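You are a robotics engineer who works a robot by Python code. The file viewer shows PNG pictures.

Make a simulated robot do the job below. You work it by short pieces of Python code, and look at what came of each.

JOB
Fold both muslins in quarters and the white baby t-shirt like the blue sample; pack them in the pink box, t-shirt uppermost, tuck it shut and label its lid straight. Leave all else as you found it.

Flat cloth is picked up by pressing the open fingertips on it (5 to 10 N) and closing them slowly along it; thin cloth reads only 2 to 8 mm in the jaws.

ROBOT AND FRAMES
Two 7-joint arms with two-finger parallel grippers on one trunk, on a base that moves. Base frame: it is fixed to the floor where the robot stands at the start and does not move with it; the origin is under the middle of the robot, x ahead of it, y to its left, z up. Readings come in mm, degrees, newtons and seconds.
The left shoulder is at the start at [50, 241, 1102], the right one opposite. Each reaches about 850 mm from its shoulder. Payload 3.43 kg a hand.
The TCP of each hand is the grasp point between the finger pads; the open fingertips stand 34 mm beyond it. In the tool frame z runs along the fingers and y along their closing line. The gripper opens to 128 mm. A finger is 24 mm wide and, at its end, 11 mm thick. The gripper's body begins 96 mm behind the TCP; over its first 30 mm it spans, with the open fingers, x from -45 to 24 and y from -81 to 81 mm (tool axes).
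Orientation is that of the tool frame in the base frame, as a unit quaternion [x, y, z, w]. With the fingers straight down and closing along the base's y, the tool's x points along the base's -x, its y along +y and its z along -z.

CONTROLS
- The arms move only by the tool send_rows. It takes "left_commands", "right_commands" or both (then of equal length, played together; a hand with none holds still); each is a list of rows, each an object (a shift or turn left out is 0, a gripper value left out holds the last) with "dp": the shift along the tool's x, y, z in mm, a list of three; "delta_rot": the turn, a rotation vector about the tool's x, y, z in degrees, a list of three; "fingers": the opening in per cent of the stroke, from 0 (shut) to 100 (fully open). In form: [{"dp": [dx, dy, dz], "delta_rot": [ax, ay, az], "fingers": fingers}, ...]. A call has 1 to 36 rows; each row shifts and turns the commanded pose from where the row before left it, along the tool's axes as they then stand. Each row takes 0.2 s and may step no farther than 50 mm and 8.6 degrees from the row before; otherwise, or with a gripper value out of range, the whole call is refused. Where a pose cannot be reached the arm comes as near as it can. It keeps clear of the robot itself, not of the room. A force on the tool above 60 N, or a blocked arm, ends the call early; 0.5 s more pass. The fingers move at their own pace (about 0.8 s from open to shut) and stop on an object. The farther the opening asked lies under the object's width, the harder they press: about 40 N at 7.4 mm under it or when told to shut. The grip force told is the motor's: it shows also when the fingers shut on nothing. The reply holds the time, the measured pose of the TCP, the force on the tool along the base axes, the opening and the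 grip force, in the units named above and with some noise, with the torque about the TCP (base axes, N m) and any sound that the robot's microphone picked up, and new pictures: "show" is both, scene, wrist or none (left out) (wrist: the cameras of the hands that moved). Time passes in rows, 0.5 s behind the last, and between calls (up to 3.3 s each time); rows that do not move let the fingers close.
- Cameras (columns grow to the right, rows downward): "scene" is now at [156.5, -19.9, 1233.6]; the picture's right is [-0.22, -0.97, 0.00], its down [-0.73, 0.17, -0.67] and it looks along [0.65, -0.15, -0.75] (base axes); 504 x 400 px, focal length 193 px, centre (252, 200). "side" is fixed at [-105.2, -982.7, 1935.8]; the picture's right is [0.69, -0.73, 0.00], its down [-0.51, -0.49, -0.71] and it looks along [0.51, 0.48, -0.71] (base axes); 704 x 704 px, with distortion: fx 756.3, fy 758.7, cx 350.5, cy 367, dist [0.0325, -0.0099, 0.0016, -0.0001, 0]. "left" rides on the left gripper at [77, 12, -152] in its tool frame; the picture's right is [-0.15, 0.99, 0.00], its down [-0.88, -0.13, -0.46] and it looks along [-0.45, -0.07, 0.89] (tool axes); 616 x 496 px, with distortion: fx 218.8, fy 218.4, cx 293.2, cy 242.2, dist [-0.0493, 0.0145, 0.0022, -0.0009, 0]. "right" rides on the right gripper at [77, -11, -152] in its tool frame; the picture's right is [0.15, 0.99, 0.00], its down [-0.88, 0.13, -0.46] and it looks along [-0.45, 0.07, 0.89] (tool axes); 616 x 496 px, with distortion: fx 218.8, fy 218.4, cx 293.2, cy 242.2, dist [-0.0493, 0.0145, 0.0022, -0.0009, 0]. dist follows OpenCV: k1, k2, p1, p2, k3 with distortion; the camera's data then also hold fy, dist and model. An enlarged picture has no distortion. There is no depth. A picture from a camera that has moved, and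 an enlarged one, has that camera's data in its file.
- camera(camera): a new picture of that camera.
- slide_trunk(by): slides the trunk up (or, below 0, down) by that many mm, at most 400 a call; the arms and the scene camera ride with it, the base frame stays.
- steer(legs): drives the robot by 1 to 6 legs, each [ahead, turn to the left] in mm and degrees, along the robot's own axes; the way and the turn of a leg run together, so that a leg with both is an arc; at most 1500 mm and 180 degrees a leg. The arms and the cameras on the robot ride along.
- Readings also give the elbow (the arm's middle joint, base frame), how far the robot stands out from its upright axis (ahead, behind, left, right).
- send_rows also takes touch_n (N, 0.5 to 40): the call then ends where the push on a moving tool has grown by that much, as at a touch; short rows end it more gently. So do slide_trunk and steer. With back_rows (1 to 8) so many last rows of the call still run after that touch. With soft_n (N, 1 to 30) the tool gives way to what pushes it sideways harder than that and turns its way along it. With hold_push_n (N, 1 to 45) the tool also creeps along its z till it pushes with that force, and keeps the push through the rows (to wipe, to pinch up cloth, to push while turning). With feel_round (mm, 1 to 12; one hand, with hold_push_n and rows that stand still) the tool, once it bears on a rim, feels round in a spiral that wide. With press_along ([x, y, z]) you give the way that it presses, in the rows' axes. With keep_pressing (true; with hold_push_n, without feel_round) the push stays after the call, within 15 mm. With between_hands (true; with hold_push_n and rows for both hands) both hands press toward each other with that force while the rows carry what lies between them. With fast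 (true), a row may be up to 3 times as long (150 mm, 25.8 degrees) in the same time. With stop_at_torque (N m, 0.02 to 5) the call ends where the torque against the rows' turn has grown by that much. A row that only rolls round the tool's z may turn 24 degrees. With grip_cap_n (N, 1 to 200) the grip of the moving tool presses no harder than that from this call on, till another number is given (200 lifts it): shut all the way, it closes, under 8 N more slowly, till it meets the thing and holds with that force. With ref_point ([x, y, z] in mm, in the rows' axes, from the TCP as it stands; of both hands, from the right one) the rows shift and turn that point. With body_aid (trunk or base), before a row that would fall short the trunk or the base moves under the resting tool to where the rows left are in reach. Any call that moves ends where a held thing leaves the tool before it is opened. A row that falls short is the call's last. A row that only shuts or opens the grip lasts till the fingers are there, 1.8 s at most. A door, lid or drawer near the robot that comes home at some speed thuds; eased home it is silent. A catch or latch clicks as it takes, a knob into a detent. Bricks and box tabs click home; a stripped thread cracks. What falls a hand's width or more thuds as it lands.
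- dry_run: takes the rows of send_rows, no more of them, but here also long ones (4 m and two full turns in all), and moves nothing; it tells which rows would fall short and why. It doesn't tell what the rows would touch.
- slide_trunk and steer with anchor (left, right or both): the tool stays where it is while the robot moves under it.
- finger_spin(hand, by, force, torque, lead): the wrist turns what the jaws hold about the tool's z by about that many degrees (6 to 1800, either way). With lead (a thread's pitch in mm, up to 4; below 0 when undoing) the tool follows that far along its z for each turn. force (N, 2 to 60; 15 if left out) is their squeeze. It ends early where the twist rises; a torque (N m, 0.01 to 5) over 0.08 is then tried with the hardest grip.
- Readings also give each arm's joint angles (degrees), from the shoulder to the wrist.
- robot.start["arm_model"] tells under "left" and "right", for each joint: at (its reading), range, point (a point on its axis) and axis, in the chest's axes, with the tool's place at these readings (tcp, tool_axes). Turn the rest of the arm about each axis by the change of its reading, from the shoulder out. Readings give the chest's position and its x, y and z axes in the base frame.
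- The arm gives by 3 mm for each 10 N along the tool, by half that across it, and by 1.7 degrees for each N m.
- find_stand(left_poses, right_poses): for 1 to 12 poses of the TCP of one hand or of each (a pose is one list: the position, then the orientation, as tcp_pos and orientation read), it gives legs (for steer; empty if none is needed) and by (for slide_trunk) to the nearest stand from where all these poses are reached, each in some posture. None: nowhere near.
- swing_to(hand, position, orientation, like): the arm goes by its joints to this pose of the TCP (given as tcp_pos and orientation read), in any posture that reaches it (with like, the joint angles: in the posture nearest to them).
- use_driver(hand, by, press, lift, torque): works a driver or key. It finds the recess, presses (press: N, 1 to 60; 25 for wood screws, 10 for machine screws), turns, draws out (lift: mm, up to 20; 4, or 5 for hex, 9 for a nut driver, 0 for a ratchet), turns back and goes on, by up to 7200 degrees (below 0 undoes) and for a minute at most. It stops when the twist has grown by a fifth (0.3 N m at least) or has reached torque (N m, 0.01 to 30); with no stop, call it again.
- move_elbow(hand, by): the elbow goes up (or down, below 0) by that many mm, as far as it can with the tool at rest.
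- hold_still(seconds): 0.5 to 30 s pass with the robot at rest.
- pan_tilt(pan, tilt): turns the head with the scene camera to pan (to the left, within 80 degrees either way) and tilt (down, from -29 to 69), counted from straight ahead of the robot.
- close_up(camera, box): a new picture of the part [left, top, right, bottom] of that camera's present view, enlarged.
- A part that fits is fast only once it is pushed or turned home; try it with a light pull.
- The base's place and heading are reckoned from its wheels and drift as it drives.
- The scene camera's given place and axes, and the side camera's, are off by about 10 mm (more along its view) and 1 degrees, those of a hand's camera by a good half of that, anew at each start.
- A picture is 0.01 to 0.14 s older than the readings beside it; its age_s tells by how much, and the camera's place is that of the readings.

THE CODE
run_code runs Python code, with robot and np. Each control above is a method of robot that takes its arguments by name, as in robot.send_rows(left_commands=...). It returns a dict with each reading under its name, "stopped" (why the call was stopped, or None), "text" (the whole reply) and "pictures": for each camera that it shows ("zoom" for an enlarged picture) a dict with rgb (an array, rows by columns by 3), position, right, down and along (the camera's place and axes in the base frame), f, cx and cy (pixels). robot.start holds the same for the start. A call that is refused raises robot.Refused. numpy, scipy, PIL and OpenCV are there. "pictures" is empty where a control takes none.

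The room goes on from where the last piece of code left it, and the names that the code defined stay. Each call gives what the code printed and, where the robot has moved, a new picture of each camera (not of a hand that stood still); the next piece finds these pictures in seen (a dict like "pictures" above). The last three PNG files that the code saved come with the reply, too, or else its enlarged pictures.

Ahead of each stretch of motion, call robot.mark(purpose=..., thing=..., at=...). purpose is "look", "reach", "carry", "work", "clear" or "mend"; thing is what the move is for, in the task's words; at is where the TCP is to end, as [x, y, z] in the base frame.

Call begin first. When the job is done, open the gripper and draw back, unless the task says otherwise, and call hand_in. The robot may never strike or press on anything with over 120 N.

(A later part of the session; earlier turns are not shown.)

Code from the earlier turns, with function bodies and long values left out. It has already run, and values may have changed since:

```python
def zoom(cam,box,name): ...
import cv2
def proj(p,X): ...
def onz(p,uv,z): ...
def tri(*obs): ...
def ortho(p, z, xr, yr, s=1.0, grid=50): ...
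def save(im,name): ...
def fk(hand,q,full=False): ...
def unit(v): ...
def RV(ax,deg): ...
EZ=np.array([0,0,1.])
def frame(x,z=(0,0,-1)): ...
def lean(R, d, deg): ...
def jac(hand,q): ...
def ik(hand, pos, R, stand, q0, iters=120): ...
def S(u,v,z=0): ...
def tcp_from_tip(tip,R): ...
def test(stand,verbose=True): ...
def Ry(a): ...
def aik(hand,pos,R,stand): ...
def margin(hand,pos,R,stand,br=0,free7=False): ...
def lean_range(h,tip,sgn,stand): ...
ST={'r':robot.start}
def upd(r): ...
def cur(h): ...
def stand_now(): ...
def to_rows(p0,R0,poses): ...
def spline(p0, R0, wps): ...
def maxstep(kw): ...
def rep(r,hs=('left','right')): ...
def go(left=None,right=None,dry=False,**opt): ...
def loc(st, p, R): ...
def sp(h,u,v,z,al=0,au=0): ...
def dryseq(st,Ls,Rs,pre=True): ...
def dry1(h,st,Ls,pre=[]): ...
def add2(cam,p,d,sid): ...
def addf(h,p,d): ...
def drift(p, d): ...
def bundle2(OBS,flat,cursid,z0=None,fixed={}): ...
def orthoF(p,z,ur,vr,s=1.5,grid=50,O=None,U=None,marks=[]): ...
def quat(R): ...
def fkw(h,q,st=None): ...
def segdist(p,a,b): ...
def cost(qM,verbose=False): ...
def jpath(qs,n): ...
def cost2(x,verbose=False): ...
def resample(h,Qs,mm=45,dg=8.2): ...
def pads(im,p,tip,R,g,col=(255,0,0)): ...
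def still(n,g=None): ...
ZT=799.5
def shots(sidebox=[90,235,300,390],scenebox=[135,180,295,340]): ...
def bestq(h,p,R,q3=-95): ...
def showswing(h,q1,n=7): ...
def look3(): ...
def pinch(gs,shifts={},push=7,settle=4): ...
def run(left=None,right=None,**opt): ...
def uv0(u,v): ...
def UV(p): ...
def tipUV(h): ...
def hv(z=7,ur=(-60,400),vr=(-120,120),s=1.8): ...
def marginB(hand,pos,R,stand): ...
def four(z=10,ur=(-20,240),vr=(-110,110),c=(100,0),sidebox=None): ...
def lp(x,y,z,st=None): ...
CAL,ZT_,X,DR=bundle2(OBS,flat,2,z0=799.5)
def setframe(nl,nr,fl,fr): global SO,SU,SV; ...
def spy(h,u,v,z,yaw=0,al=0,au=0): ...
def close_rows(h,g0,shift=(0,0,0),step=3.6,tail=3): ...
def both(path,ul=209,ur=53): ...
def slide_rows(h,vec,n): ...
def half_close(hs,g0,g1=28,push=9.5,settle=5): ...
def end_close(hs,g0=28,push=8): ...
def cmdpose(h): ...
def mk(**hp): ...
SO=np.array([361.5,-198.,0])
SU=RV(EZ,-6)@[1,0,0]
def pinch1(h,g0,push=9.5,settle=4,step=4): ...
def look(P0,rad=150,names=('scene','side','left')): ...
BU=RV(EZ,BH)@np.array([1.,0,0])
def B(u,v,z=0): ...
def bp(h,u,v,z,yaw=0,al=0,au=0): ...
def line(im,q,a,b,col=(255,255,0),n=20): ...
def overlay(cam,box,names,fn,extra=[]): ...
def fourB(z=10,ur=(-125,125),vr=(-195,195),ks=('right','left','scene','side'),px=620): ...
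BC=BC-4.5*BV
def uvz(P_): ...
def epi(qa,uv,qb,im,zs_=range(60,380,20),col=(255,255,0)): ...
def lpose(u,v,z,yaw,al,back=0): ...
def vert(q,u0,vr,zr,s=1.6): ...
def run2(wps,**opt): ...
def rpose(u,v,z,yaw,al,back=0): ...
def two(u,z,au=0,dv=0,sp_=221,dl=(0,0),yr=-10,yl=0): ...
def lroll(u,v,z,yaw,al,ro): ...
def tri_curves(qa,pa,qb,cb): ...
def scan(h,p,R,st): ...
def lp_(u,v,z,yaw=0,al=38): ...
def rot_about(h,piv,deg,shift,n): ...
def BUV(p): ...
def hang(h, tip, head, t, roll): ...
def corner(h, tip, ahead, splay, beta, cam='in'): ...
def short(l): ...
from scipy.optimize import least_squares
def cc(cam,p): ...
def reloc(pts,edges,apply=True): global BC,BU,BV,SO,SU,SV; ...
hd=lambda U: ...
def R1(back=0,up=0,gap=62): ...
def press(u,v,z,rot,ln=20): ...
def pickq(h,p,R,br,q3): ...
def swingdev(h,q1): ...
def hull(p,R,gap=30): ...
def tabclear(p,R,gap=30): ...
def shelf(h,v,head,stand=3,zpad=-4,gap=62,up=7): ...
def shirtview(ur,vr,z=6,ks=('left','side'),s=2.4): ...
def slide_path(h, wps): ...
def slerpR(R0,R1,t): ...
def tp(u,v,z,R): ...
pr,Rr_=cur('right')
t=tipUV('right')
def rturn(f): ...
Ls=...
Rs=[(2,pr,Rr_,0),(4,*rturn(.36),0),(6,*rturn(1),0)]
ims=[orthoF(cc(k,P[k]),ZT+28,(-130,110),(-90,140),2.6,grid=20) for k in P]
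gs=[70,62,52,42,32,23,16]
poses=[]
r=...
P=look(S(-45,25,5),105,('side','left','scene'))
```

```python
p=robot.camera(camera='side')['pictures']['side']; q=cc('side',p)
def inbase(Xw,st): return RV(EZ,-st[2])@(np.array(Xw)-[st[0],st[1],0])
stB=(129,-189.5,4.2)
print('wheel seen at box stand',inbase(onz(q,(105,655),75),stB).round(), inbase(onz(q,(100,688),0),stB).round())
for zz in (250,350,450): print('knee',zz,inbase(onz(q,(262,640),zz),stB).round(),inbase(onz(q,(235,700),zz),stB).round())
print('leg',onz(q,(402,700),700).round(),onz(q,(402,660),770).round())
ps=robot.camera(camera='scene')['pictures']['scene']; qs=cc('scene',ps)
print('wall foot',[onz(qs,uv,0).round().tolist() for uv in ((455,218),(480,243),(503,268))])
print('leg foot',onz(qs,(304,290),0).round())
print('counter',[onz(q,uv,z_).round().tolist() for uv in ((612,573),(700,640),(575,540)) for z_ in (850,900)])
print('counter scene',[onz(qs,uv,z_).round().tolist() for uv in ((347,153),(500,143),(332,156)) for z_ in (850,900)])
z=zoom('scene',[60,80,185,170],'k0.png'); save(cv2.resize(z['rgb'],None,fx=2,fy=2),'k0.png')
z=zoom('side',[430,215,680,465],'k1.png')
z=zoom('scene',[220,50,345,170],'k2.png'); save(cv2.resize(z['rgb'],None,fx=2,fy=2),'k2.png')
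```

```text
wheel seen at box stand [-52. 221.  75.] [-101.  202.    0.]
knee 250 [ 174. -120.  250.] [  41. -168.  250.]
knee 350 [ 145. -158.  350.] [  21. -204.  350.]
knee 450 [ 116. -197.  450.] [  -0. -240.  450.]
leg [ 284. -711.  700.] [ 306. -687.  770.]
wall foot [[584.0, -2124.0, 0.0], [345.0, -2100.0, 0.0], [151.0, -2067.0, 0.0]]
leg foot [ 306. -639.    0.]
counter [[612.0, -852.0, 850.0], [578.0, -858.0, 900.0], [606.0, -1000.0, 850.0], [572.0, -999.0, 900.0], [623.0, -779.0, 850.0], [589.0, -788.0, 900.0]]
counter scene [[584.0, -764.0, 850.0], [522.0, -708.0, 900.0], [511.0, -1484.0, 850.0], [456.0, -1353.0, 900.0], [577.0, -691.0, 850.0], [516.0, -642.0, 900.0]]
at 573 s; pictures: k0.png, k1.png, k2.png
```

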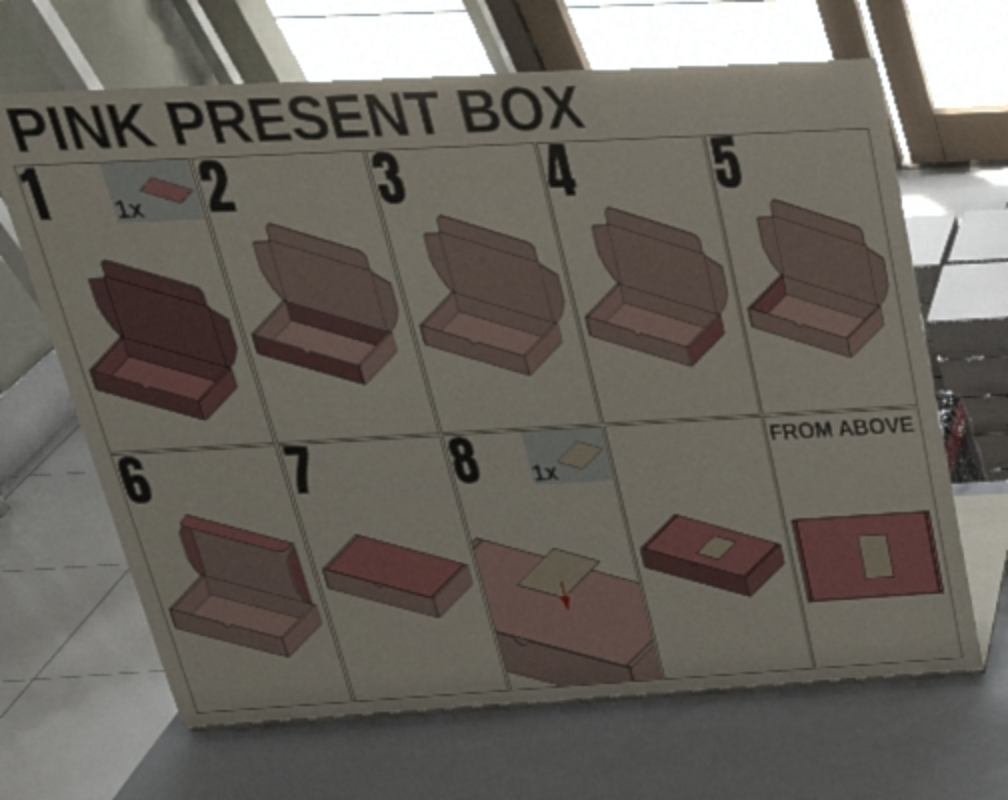

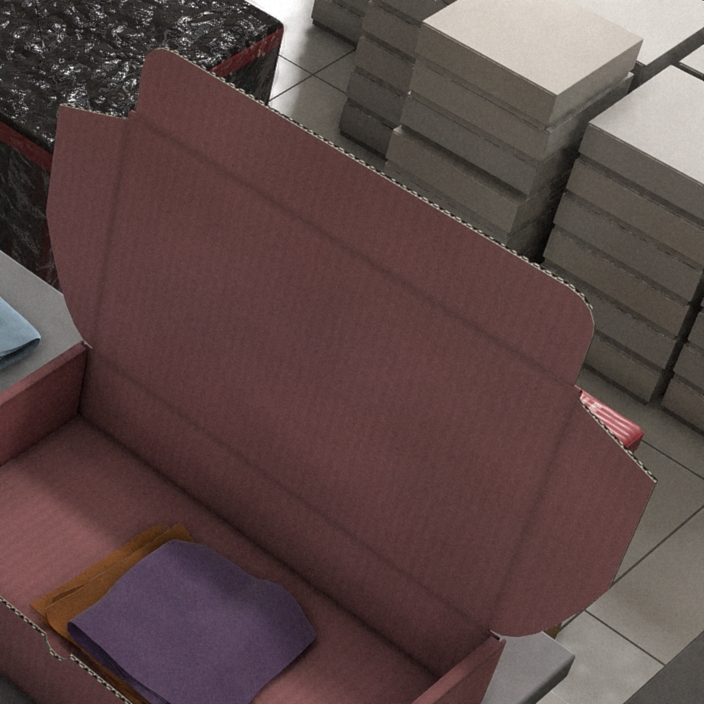

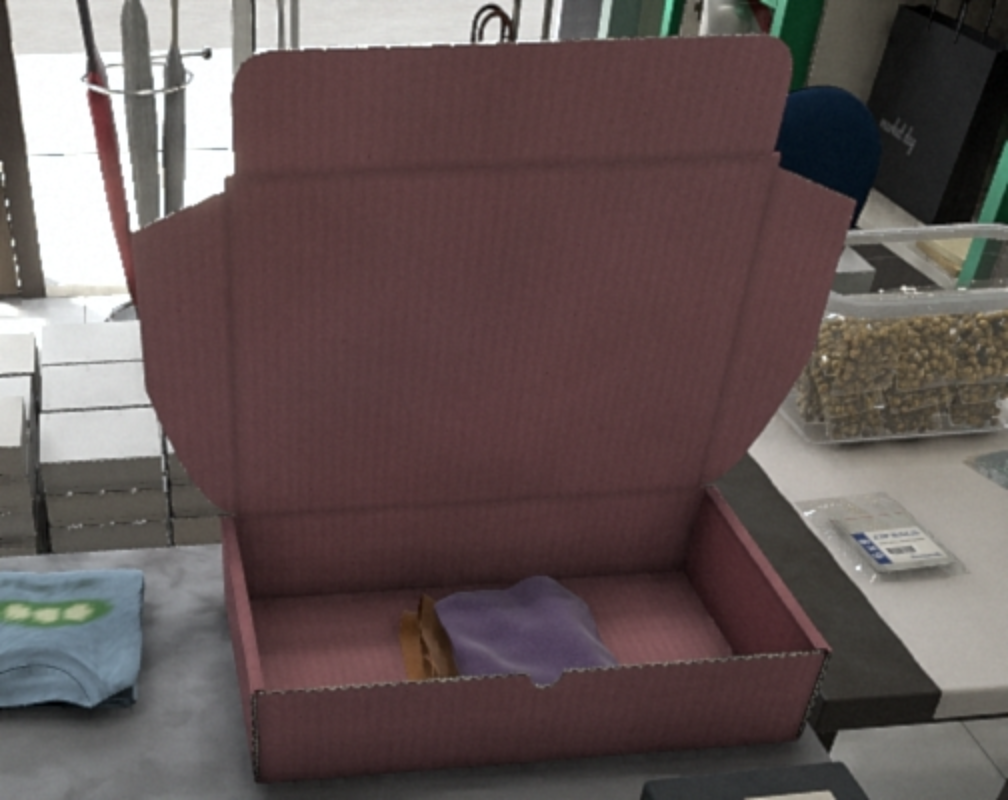

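```python
def camat(h,p,R):
    pic=robot.camera(camera=h)['pictures'][h]; q=dict(cc(h,pic)); p0,R0=cur(h); A=R@R0.T
    q['position']=np.array(p)+A@(np.array(q['position'])-p0)
    for k in ('right','down','along'): q[k]=A@np.array(q[k])
    return q
ql_=camat('left',[276.4,120.2,972.4],RV(EZ,7.6)@sp('left',150,280,140,12)[1])
qr_=camat('right',[320.1,-457.8,1018.5],RV(EZ,-2.7)@bp('right',-120,90,185,-84,8,-6)[1])
st0=(-160.8,-208.3,1.5)
for nm,a,b in (('L knee',(408,108),(152,273)),('R knee',(408,25),(227,273)),('L wheel',(402,152),(168,254)),('R wheel',(381,55),(243,256))):
    Xw,e=tri((ql_,a),(qr_,b)); print(nm,inbase(Xw,st0).round(),np.round(e))
for nm,uv,z in (('L knee front',(390,108),None),('R knee front',(386,28),None)):
    print(nm,[inbase(onz(ql_,uv,z),st0).round().tolist() for z in (300,400,450)])
print('R knee outer',[inbase(onz(qr_,(246,275),z),st0).round().tolist() for z in (300,400,450)])
print('leg in left cam',onz(ql_,(264,12),0).round())
z=zoom('scene',[285,205,375,300],'k0.png'); q=cc('scene',z); print(z['rgb'].shape)
```

```text
L knee [117. 112. 454.] [6. 6.]
R knee [  66. -133.  364.] [3. 3.]
L wheel [-10. 197.  81.] [27. 27.]
R wheel [  38. -186.  115.] [11. 11.]
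L knee front [[97.0, 65.0, 300.0], [138.0, 90.0, 400.0], [158.0, 103.0, 450.0]]
R knee front [[100.0, -170.0, 300.0], [141.0, -116.0, 400.0], [161.0, -89.0, 450.0]]
R knee outer [[20.0, -208.0, 300.0], [80.0, -211.0, 400.0], [109.0, -212.0, 450.0]]
leg in left cam [ 345. -661.    0.]
(400, 504, 3)
at 573 s; pictures: k0.png
```

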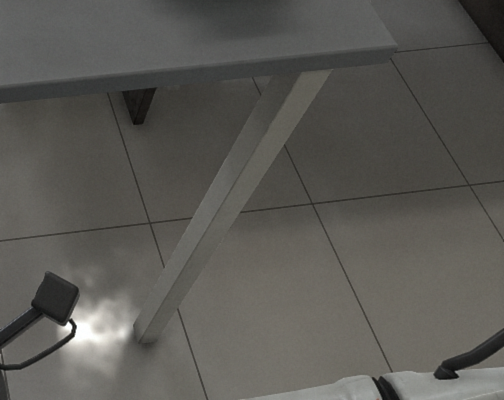

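```python
def hframe(o,head,beta):
    A=RV(EZ,head)@RV(np.array([0,1.,0]),beta); return np.array(o,float),A
H0=hframe(S(-35,21,7),hd(SU)-3,0)
HREL={h:(H0[1].T@(cur(h)[0]-H0[0]),H0[1].T@cur(h)[1]) for h in ('left','right')}
def hold2(o,head,beta,spread=0):
    o,A=hframe(o,head,beta)
    return tuple((o+A@(HREL[h][0]+[0,spread/2*(1 if h=='left' else -1),0]),A@HREL[h][1]) for h in ('left','right'))
def holdpath(wps,start):
    # wps: (n,o,head,beta,spread,gap); the holder frame is interpolated, so the hands keep their spacing
    from scipy.interpolate import PchipInterpolator
    T=np.cumsum([0]+[w[0] for w in wps]); V=np.array([list(start[0])+list(start[1:4])]+[list(w[1])+list(w[2:5]) for w in wps],float)
    f=PchipInterpolator(T,V); G=[w[5] for w in wps for _ in range(w[0])]
    L=[];Rr=[]
    for i in range(1,T[-1]+1):
        v=f(i); l,r_=hold2(v[:3],*v[3:]); L.append((*l,G[i-1])); Rr.append((*r_,G[i-1]))
    return L,Rr
HS=[(H0[0],hd(SU)-3,0,0)]
def runh(wps,dry=False,**opt):
    L,Rr=holdpath(wps,HS[0])
    kw={'left_commands':to_rows(*cur('left'),L),'right_commands':to_rows(*cur('right'),Rr)}
    d=robot.dry_run(**kw); print(maxstep(kw),d['text'])
    if dry or 'every row is in reach' not in d['text']: return None
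    r=upd(robot.send_rows(**kw,**opt)); rep(r); HS[0]=wps[-1][1:5]; return r
W=[(3,S(-33,21,34),hd(SU)-2,8,0.5,0),(5,S(-5,19,100),hd(SU)+1,28,1,0),(5,S(20,15,170),hd(SU)+4,44,1,0),(5,S(22,10,232),1.5,52,1,0)]
robot.mark(purpose='carry',thing='white baby t-shirt',at=hold2(*W[-1][1:5])[1][0].tolist())
r=runh(W)
if r: P=look(S(35,10,190),130,('side','left','scene'))
```

```text
{'left_commands': (np.float64(17.7), np.float64(4.4), 18), 'right_commands': (np.float64(18.3), np.float64(4.4), 18)} every row is in reach
t 577.5 stopped: None
  left tcp [ 366.9 -130.6 1057.2] tip [ 386.5 -144.2 1032.9] F [ 0.7 -3.1 -2.5] gap 7.1 grip 22.0 q [ 124.   37. -124.  116.   72.  -35.   -6.] elb [  98.  213. 1328.]
  right tcp [ 367.4 -235.7 1056.1] tip [ 385.6 -219.3 1032.5] F [-0.4  1.6 -1.5] gap 7.4 grip 21.0 q [ 69.  37. -60. 116.  58. -73. -28.] elb [ 147. -612. 1108.]
  | left joints allow a turn about the tool's z of: [180.0, -190.0]
  | right joints allow a turn about the tool's z of: [250.0, -160.0]
at 579 s; pictures: scene, right, left, side, k0.png, k1.png, k2.png
```

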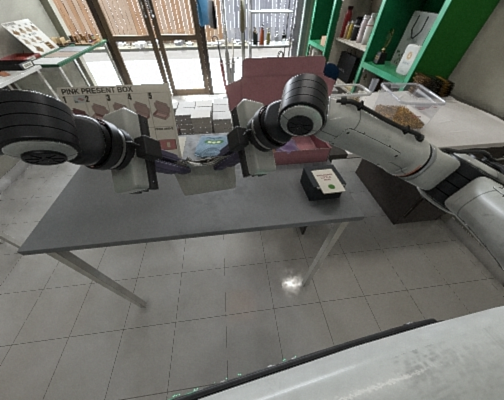

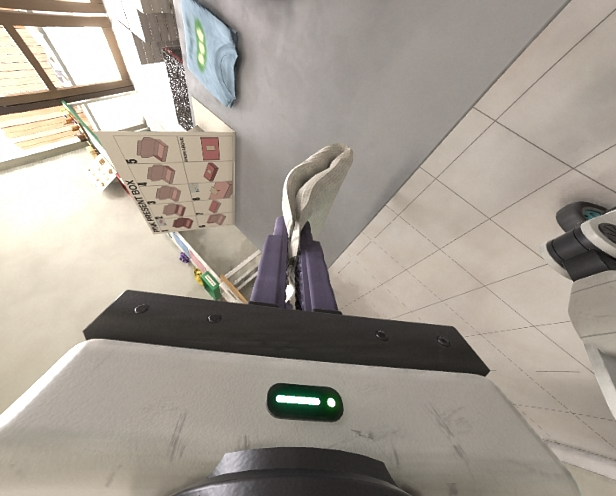

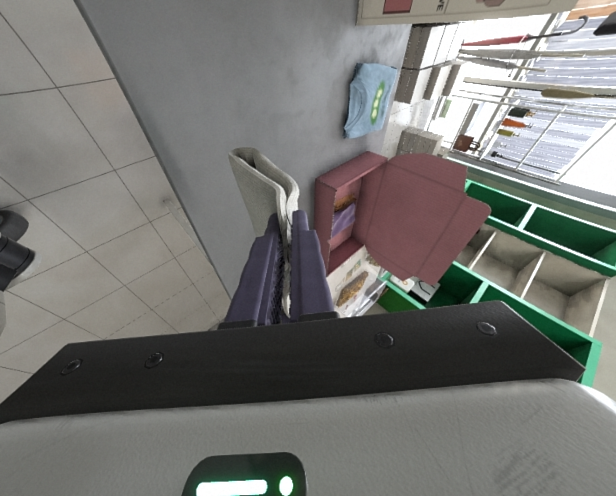

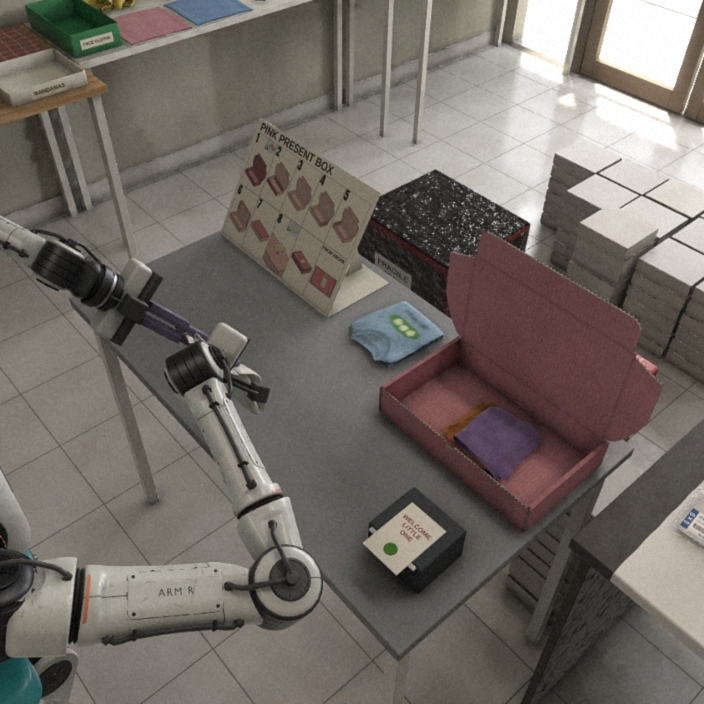

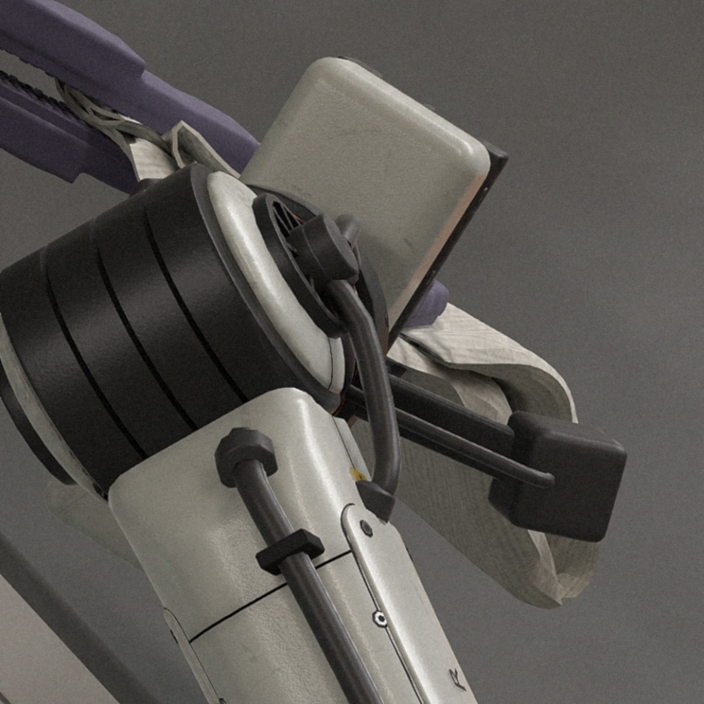

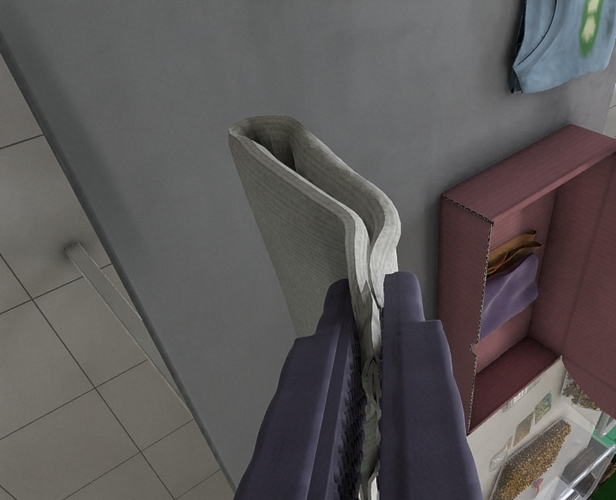

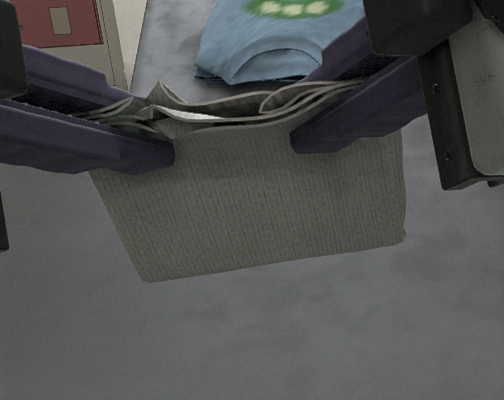

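```python
def drive(st,legs):
    x,y,a=st[:3]; out=[]
    for d,t in legs:
        for i in range(20):
            am=np.radians(a+t/40); x+=d/20*np.cos(am); y+=d/20*np.sin(am); a+=t/20; out.append((x,y,a))
    return out
st=stand_now(); goal=(136,-472,-5)
def ff(x):
    e=drive(st,[[60,x[0]],[x[1],0],[50,goal[2]-st[2]-x[0]]])[-1]; return [e[0]-goal[0],e[1]-goal[1]]
s=least_squares(ff,[-48,300]).x; print(s)
LEGS=[[58,float(s[0])],[float(s[1])*0.97,0],[48,float(goal[2]-st[2]-s[0])]]; print(LEGS)
path=drive(st,[[60,s[0]],[s[1],0],[50,goal[2]-st[2]-s[0]]])
el=inbase(ST['r']['right_elbow'],st); print('elbow sweep',[(RV(EZ,a)@el+[x,y,0]).round()[:2].tolist() for x,y,a in path[::8]])
p=robot.camera(camera='right')['pictures']['right']; q=cc('right',p)
save(ortho(q,0,(-700,700),(-1700,-200),0.5,200),'o1.png')
```

```text
[-49.1 296.7]
[[58, -49.12081454793188], [287.77465781206394, 0], [48, 42.62081454793188]]
elbow sweep [[132.0, -625.0], [-1.0, -703.0], [-153.0, -731.0], [-161.0, -783.0], [-81.0, -871.0], [9.0, -953.0], [176.0, -968.0], [339.0, -933.0]]
at 579 s; pictures: o1.png
```

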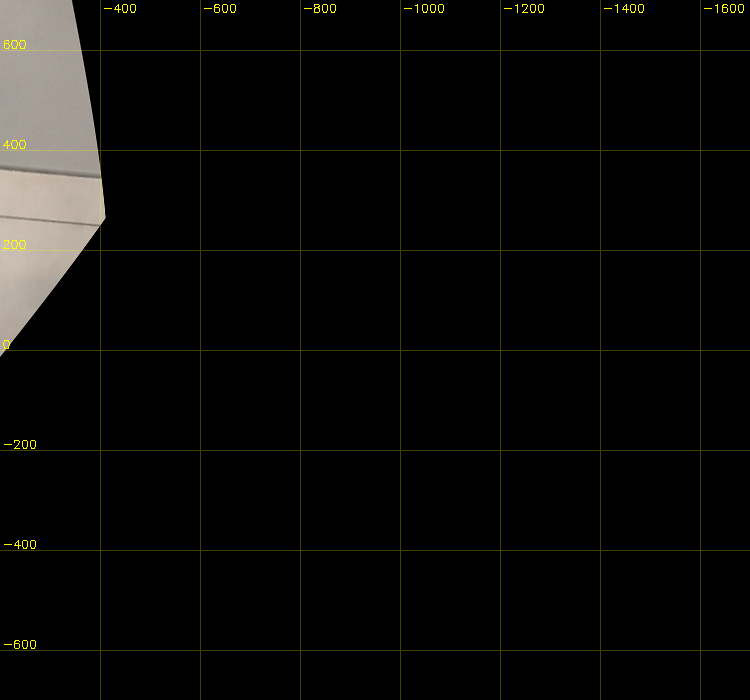

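```python
robot.mark(purpose='carry',thing='white baby t-shirt',at=B(-60,-40,250).tolist())
st_old=stand_now()
r=upd(robot.steer(legs=LEGS)); rep(r); print(stand_now())
def refit(spread=1):
    # holder frame from where the hands are now
    A=[cur(h)[1]@HREL[h][1].T for h in ('left','right')]; A=slerpR(A[0],A[1],.5)
    o=np.mean([cur(h)[0]-A@HREL[h][0] for h in ('left','right')],0)
    HS[0]=(o,hd(A[:,0]),np.degrees(np.arcsin(-A[2,0])),spread); print('holder',BUV(o).round(1),np.round(HS[0][1:],1))
refit()
```

```text
t 589.1 stopped: stopped in leg 3: the robot was blocked (the scanner: something stands in the base's way); the commanded pose is now the measured one
  left tcp [ 617.5 -606.3 1056.2] tip [ 630.  -626.5 1031.9] F [ 0.2 -2.8 -2. ] gap 7.1 grip 21.4 q [ 124.   37. -124.  116.   72.  -35.   -6.] elb [ 509. -184. 1327.]
  right tcp [ 576.4 -702.7 1055.4] tip [ 599.5 -694.8 1031.7] F [ 0.5  0.1 -1.4] gap 7.4 grip 20.2 q [ 69.  37. -60. 115.  58. -73. -28.] elb [ 225. -960. 1108.]
  | stops so far: 1
  | stopped in leg 3: the robot was blocked (the scanner: something stands in the base's way); the commanded pose is now the measured one
(100.9, -468.5, -21.9, 1192.1)
holder [-108.8 -152.2  231.7] [-21.8  51.9   1. ]
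at 589 s; pictures: scene, right, left, side
```

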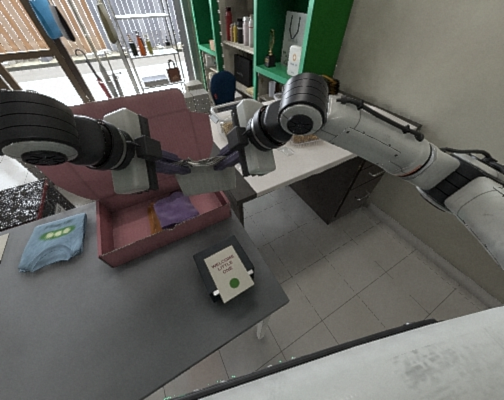

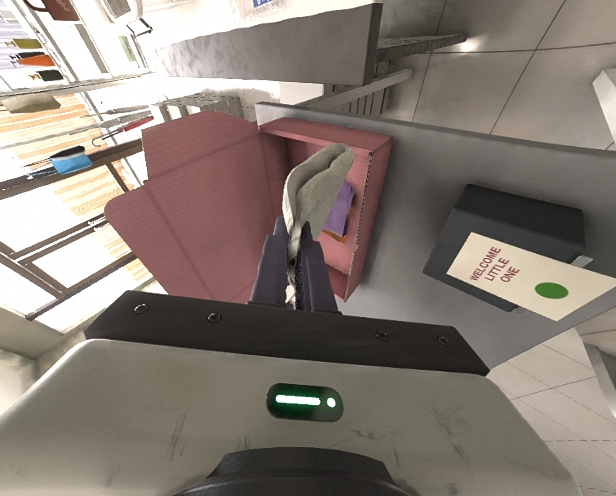

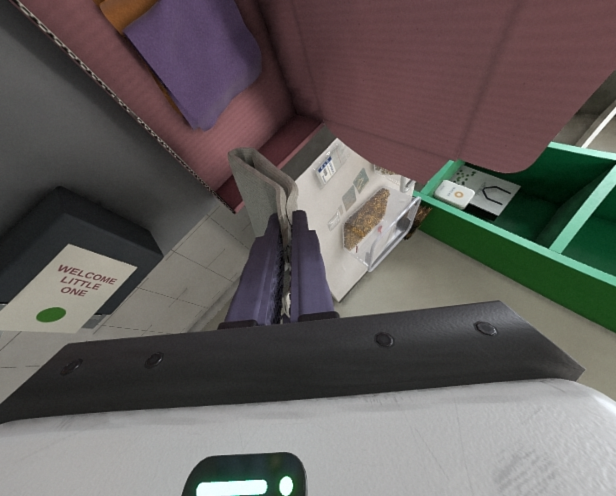

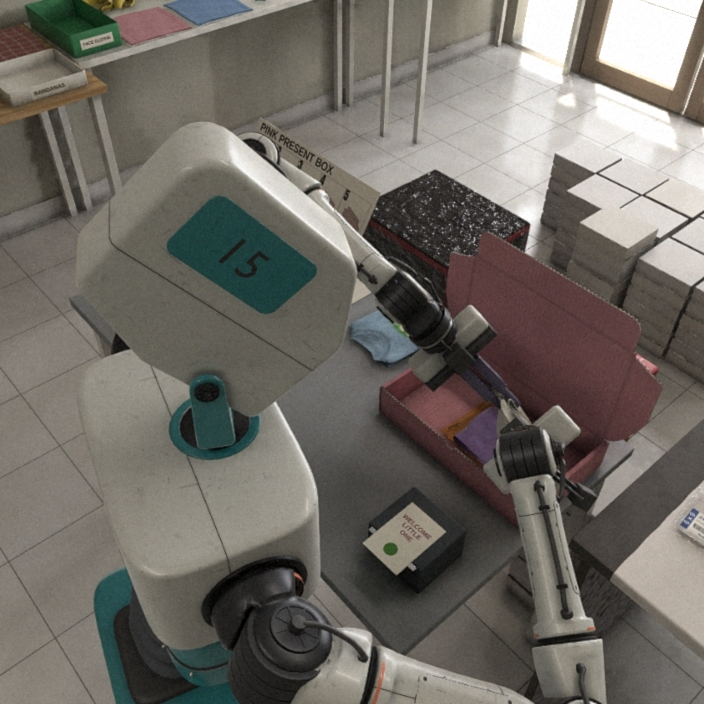

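```python
print(stand_now(),[ST['r'][h+'_finger_gap'] for h in ('left','right')])
zs=zoom('scene',[185,235,305,345],'k0.png'); save(cv2.resize(zs['rgb'],None,fx=2,fy=2),'k0.png')
zb=zoom('scene',[85,175,245,275],'k1.png'); save(cv2.resize(zb['rgb'],None,fx=2,fy=2),'k1.png')
for nm,z in (('s',zs),('b',zb)):
    print(nm,{k:(2*proj(cc('scene',z),X[k])[0]).round(0).tolist() for k in ('tab_nr','lNL','lNR','bFLt','bFLb','bFRt')})
```

```text
(100.9, -468.5, -21.9, 1192.1) [7.1, 7.4]
s {'tab_nr': [785.0, 470.0], 'lNL': [307.0, 499.0], 'lNR': [527.0, 354.0], 'bFLt': [-633.0, 182.0], 'bFLb': [-517.0, 260.0], 'bFRt': [335.0, -223.0]}
b {'tab_nr': [1252.0, 870.0], 'lNL': [837.0, 895.0], 'lNR': [1028.0, 770.0], 'bFLt': [23.0, 621.0], 'bFLb': [123.0, 689.0], 'bFRt': [862.0, 270.0]}
at 589 s; pictures: k0.png, k1.png
```

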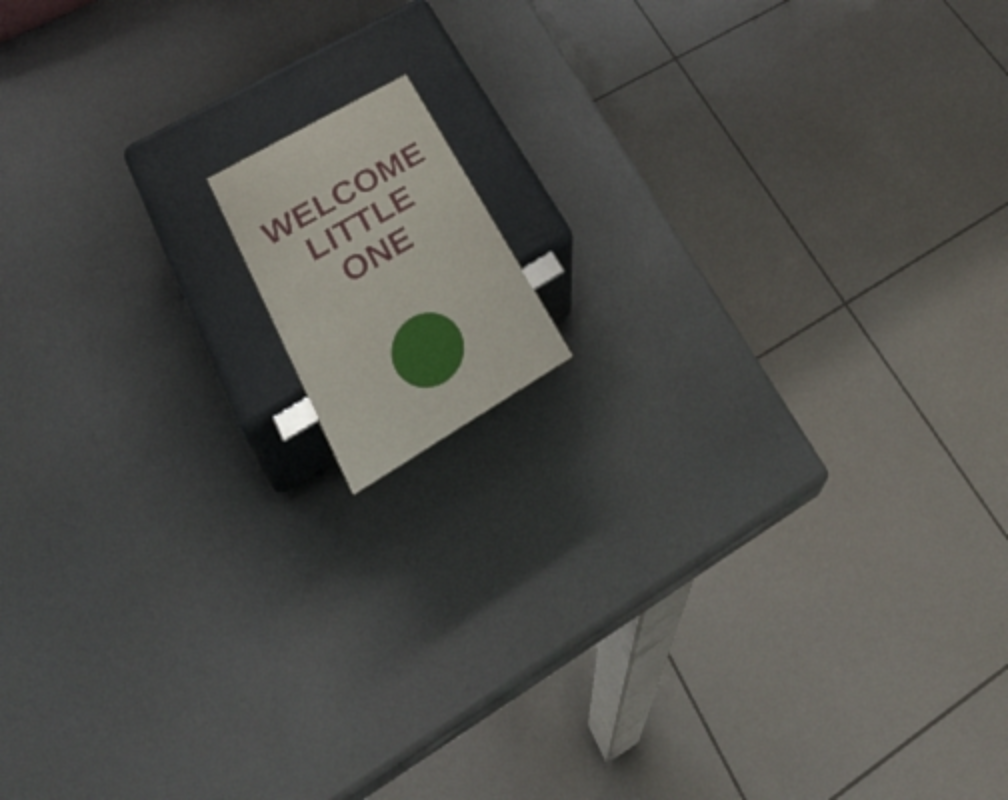

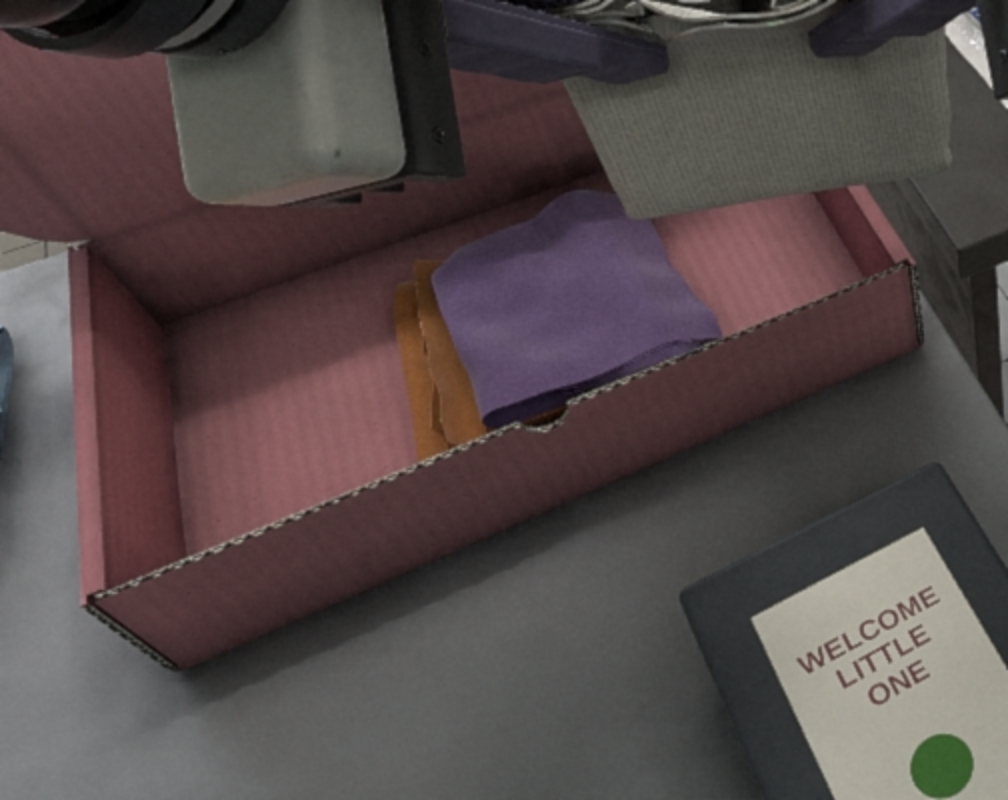

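```python
qs=cc('scene',zs); qb=cc('scene',zb)
X['cFL']=B(-108.5,181,70); X['cFR']=B(-108.5,-181,70)
h_=lambda a,b:(a/2,b/2)
x=reloc([(qs,'lNL',h_(354,494),1),(qs,'lNR',h_(572,355),1),(qs,'tab_nr',h_(827,475),.7),(qb,'cFL',h_(86,603),.5),(qb,'cFR',h_(914,262),.5)],[(qs,h_(330,795),.7)])
print(SO,hd(SU),BC,hd(BU))
st=stand_now()
for uv in ((588,728),(610,761),(638,742)): 
    Xw=onz(qs,h_(*uv),0); print('leg foot',Xw.round(),inbase(Xw,st).round(),np.linalg.norm(inbase(Xw,st)).round())
print('base in box frame',BUV([st[0],st[1],ZT]).round())
for nm,uv in (('FL',(208,179)),('FR',(407,74)),('NL',(354,494)),('NR',(572,355))): print(nm,onz(qs,h_(*uv),875).round(1))
```

```text
drift [ -2.4 -14.5  -1.1] res [ 0.2 -0.1  0.1  0.5  0.1 -0.1 -1.3  1.  -1.  -1.5 -1.2]
[ 362.3 -208.7    0. ] -6.939681962698218 [ 727.  -544.2    0. ] -6.139681962698217
leg foot [ 344. -652.    0.] [294. -80.   0.] 305.0
leg foot [ 317. -654.    0.] [270. -91.   0.] 285.0
leg foot [ 314. -679.    0.] [ 276. -116.    0.] 300.0
base in box frame [-631.    8.    0.]
FL [ 472.  -565.2  875. ]
FR [ 466.5 -641.3  875. ]
NL [ 358.3 -556.6  875. ]
NR [ 353.  -632.3  875. ]
at 589 s; pictures: none, as the robot has not moved
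```

```python
refit()
pl=cc('left',robot.camera(camera='left')['pictures']['left']); pr=cc('right',robot.camera(camera='right')['pictures']['right'])
o,head,beta,_=HS[0]; A=RV(EZ,head)
for nm,ob in (('BL',[(qb,h_(627,218)),(pl,(230,152))]),('BR',[(qb,h_(950,163)),(pr,(350,147))])):
    Xw,e=tri(*ob); print(nm,(A.T@(Xw-o)).round(1),np.round(e,1))
hb=hd(BU)
Wa=[(7,B(-20,-60,222),hb-7,54,1,0),(6,B(48,-9,178),hb,58,1,0),(3,B(58,-9,150),hb,58,1,0)]
Wb=[(4,B(38,-9,118),hb,55,1,0),(4,B(0,-9,84),hb,50,1,0),(4,B(-26,-9,56),hb,46,1,0)]
runh(Wa+Wb,dry=True)
for w in Wa+Wb:
    l,r_=hold2(*w[1:5]); Hh=np.vstack([hull(*l,8),hull(*r_,8)]); Hb=np.array([BUV(p) for p in Hh]); print(BUV(w[1]).round(),'max u',Hb[:,0].max().round(),'min z',Hb[:,2].min().round())
```

```text
holder [-101.2 -134.7  231.7] [-21.8  51.9   1. ]
BL [  11.    74.1 -102. ] [1.6 1.6]
BR [  13.3  -72.6 -104.2] [1.4 1.4]
{'left_commands': (np.float64(17.7), np.float64(1.8), 28), 'right_commands': (np.float64(19.5), np.float64(1.8), 28)} every row is in reach
[-20. -60. 222.] max u 3.0 min z 209.0
[ 48.  -9. 178.] max u 65.0 min z 166.0
[ 58.  -9. 150.] max u 75.0 min z 138.0
[ 38.  -9. 118.] max u 55.0 min z 105.0
[ 0. -9. 84.] max u 16.0 min z 70.0
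[-26.  -9.  56.] max u -11.0 min z 42.0
at 589 s; pictures: scene, side
```

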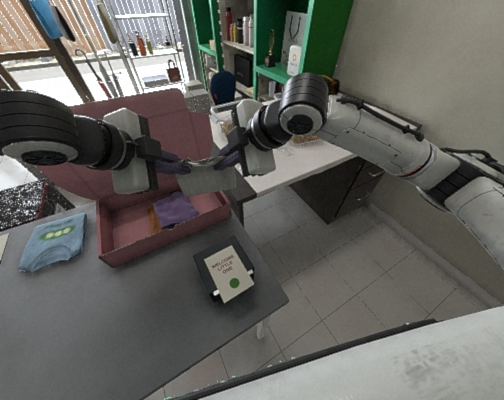

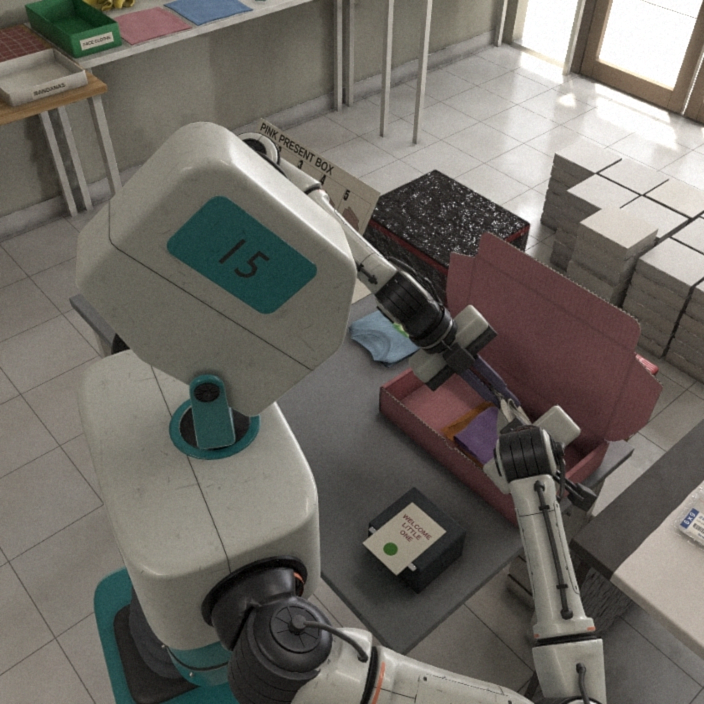

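```python
Wa=[(7,B(-15,-55,220),hb-6,53,1,0),(6,B(54,-9,172),hb,54,1,0),(3,B(62,-9,146),hb,54,1,0)]
robot.mark(purpose='carry',thing='white baby t-shirt',at=hold2(*Wa[-1][1:5])[1][0].tolist())
r=runh(Wa)
if r: P=look(B(60,-9,60),120,('right','left','scene'))
```

```text
{'left_commands': (np.float64(17.8), np.float64(2.0), 16), 'right_commands': (np.float64(19.4), np.float64(1.6), 16)} every row is in reach
t 592.8 stopped: None
  left tcp [ 776.1 -500.6  970.8] tip [ 793.  -516.3  945.8] F [ 0.5 -2.1  0. ] gap 7.1 grip 21.4 q [ 107.   47. -124.   95.   72.  -32.  -20.] elb [ 521.9 -145.  1249. ]
  right tcp [ 764.7 -603.1  970.3] tip [ 783.9 -589.4  945.8] F [ 0.1  0.7 -1.6] gap 7.4 grip 20.7 q [ 73.  -2. -63.  48.  70. -55. -74.] elb [ 348. -794. 1110.]
  | left joints allow a turn about the tool's z of: [160.0, -200.0]
  | right joints allow a turn about the tool's z of: [260.0, -100.0]
  | stops so far: 1
at 594 s; pictures: scene, right, left, side, k0.png, k1.png, k2.png
```

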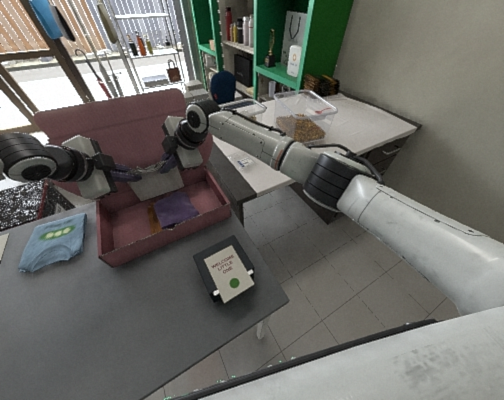

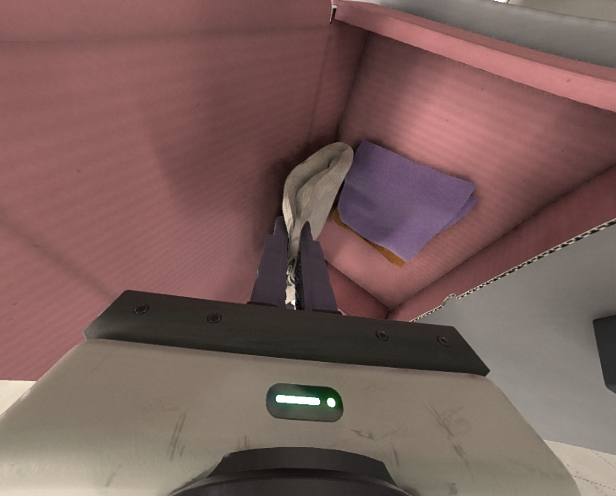

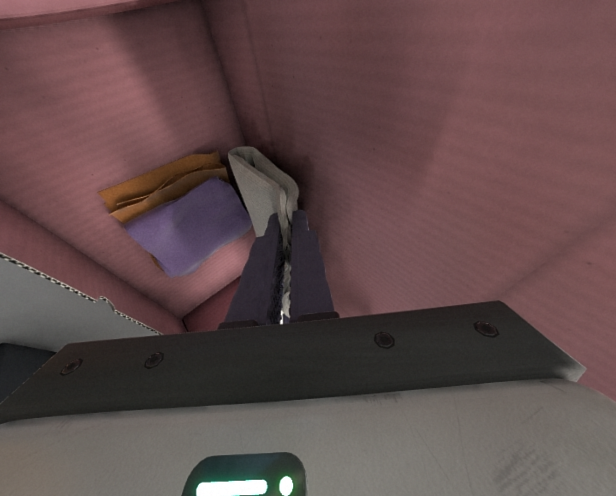

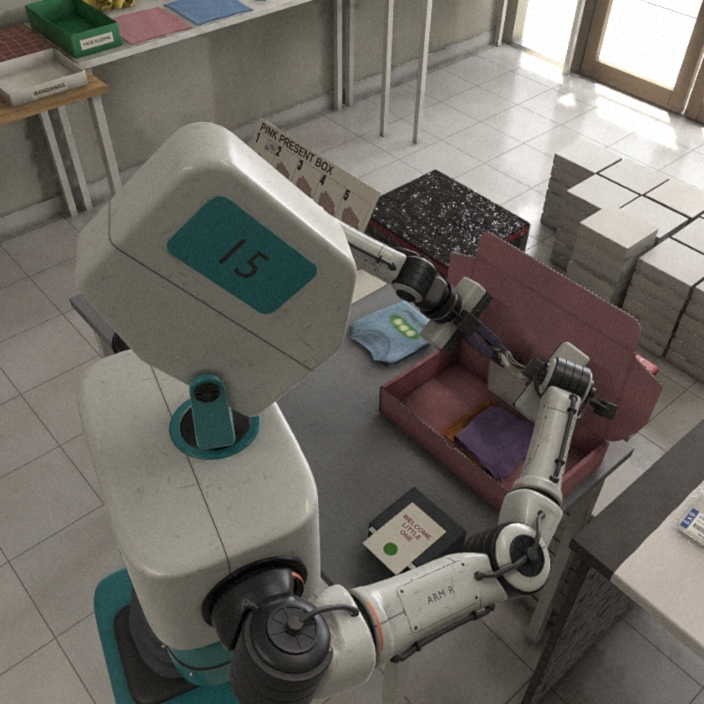

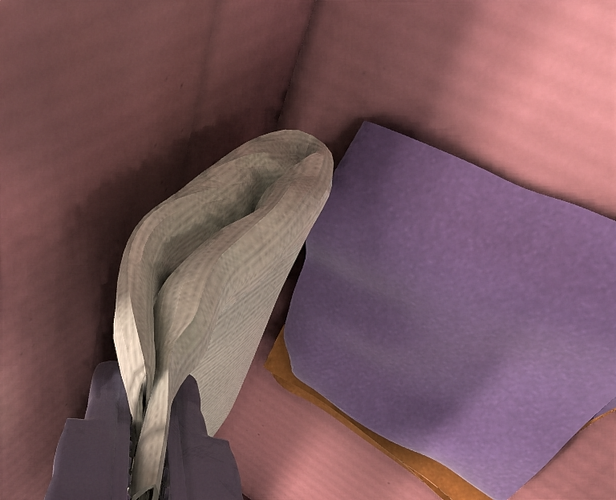

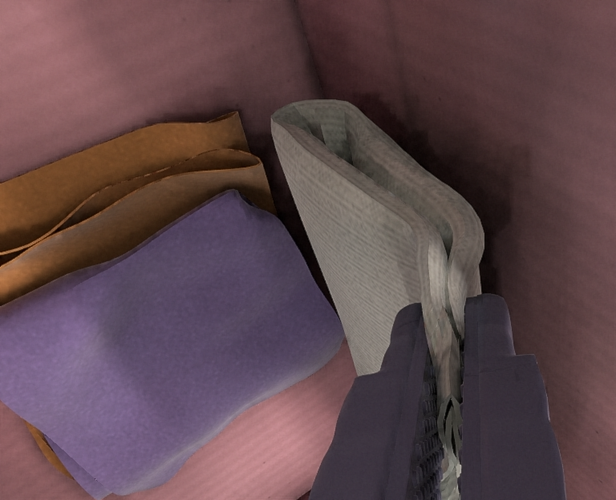

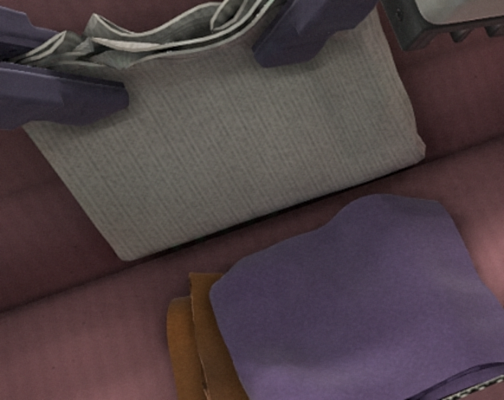

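```python
Wb=[(3,B(62,-9,121),hb,54,1,0),(3,B(42,-9,112),hb,52,1,0),(3,B(14,-9,97),hb,49,1,0),(3,B(-10,-9,76),hb,46,1,0)]
robot.mark(purpose='carry',thing='white baby t-shirt',at=hold2(*Wb[-1][1:5])[1][0].tolist())
r=runh(Wb)
if r: P=look(B(20,-9,45),125,('right','left','side'))
```

```text
{'left_commands': (np.float64(11.6), np.float64(1.0), 12), 'right_commands': (np.float64(11.6), np.float64(1.0), 12)} every row is in reach
t 596.8 stopped: None
  left tcp [ 702.1 -491.4  899.4] tip [ 721.8 -507.8  877. ] F [ 0.2 -2.3 -1.2] gap 7.1 grip 21.8 q [  90.   54. -116.  113.   25.  -39.   12.] elb [ 511. -111. 1182.]
  right tcp [ 689.3 -593.8  897.1] tip [ 711.7 -580.4  875.4] F [ 0.5  0.2 -0.8] gap 7.4 grip 20.4 q [ 58.  13. -70.  80.  50. -44. -55.] elb [ 285. -857. 1035.]
  | left joints allow a turn about the tool's z of: [210.0, -250.0]
  | right joints allow a turn about the tool's z of: [200.0, -270.0]
  | stops so far: 1
at 597 s; pictures: scene, right, left, side, k0.png, k1.png, k2.png
```

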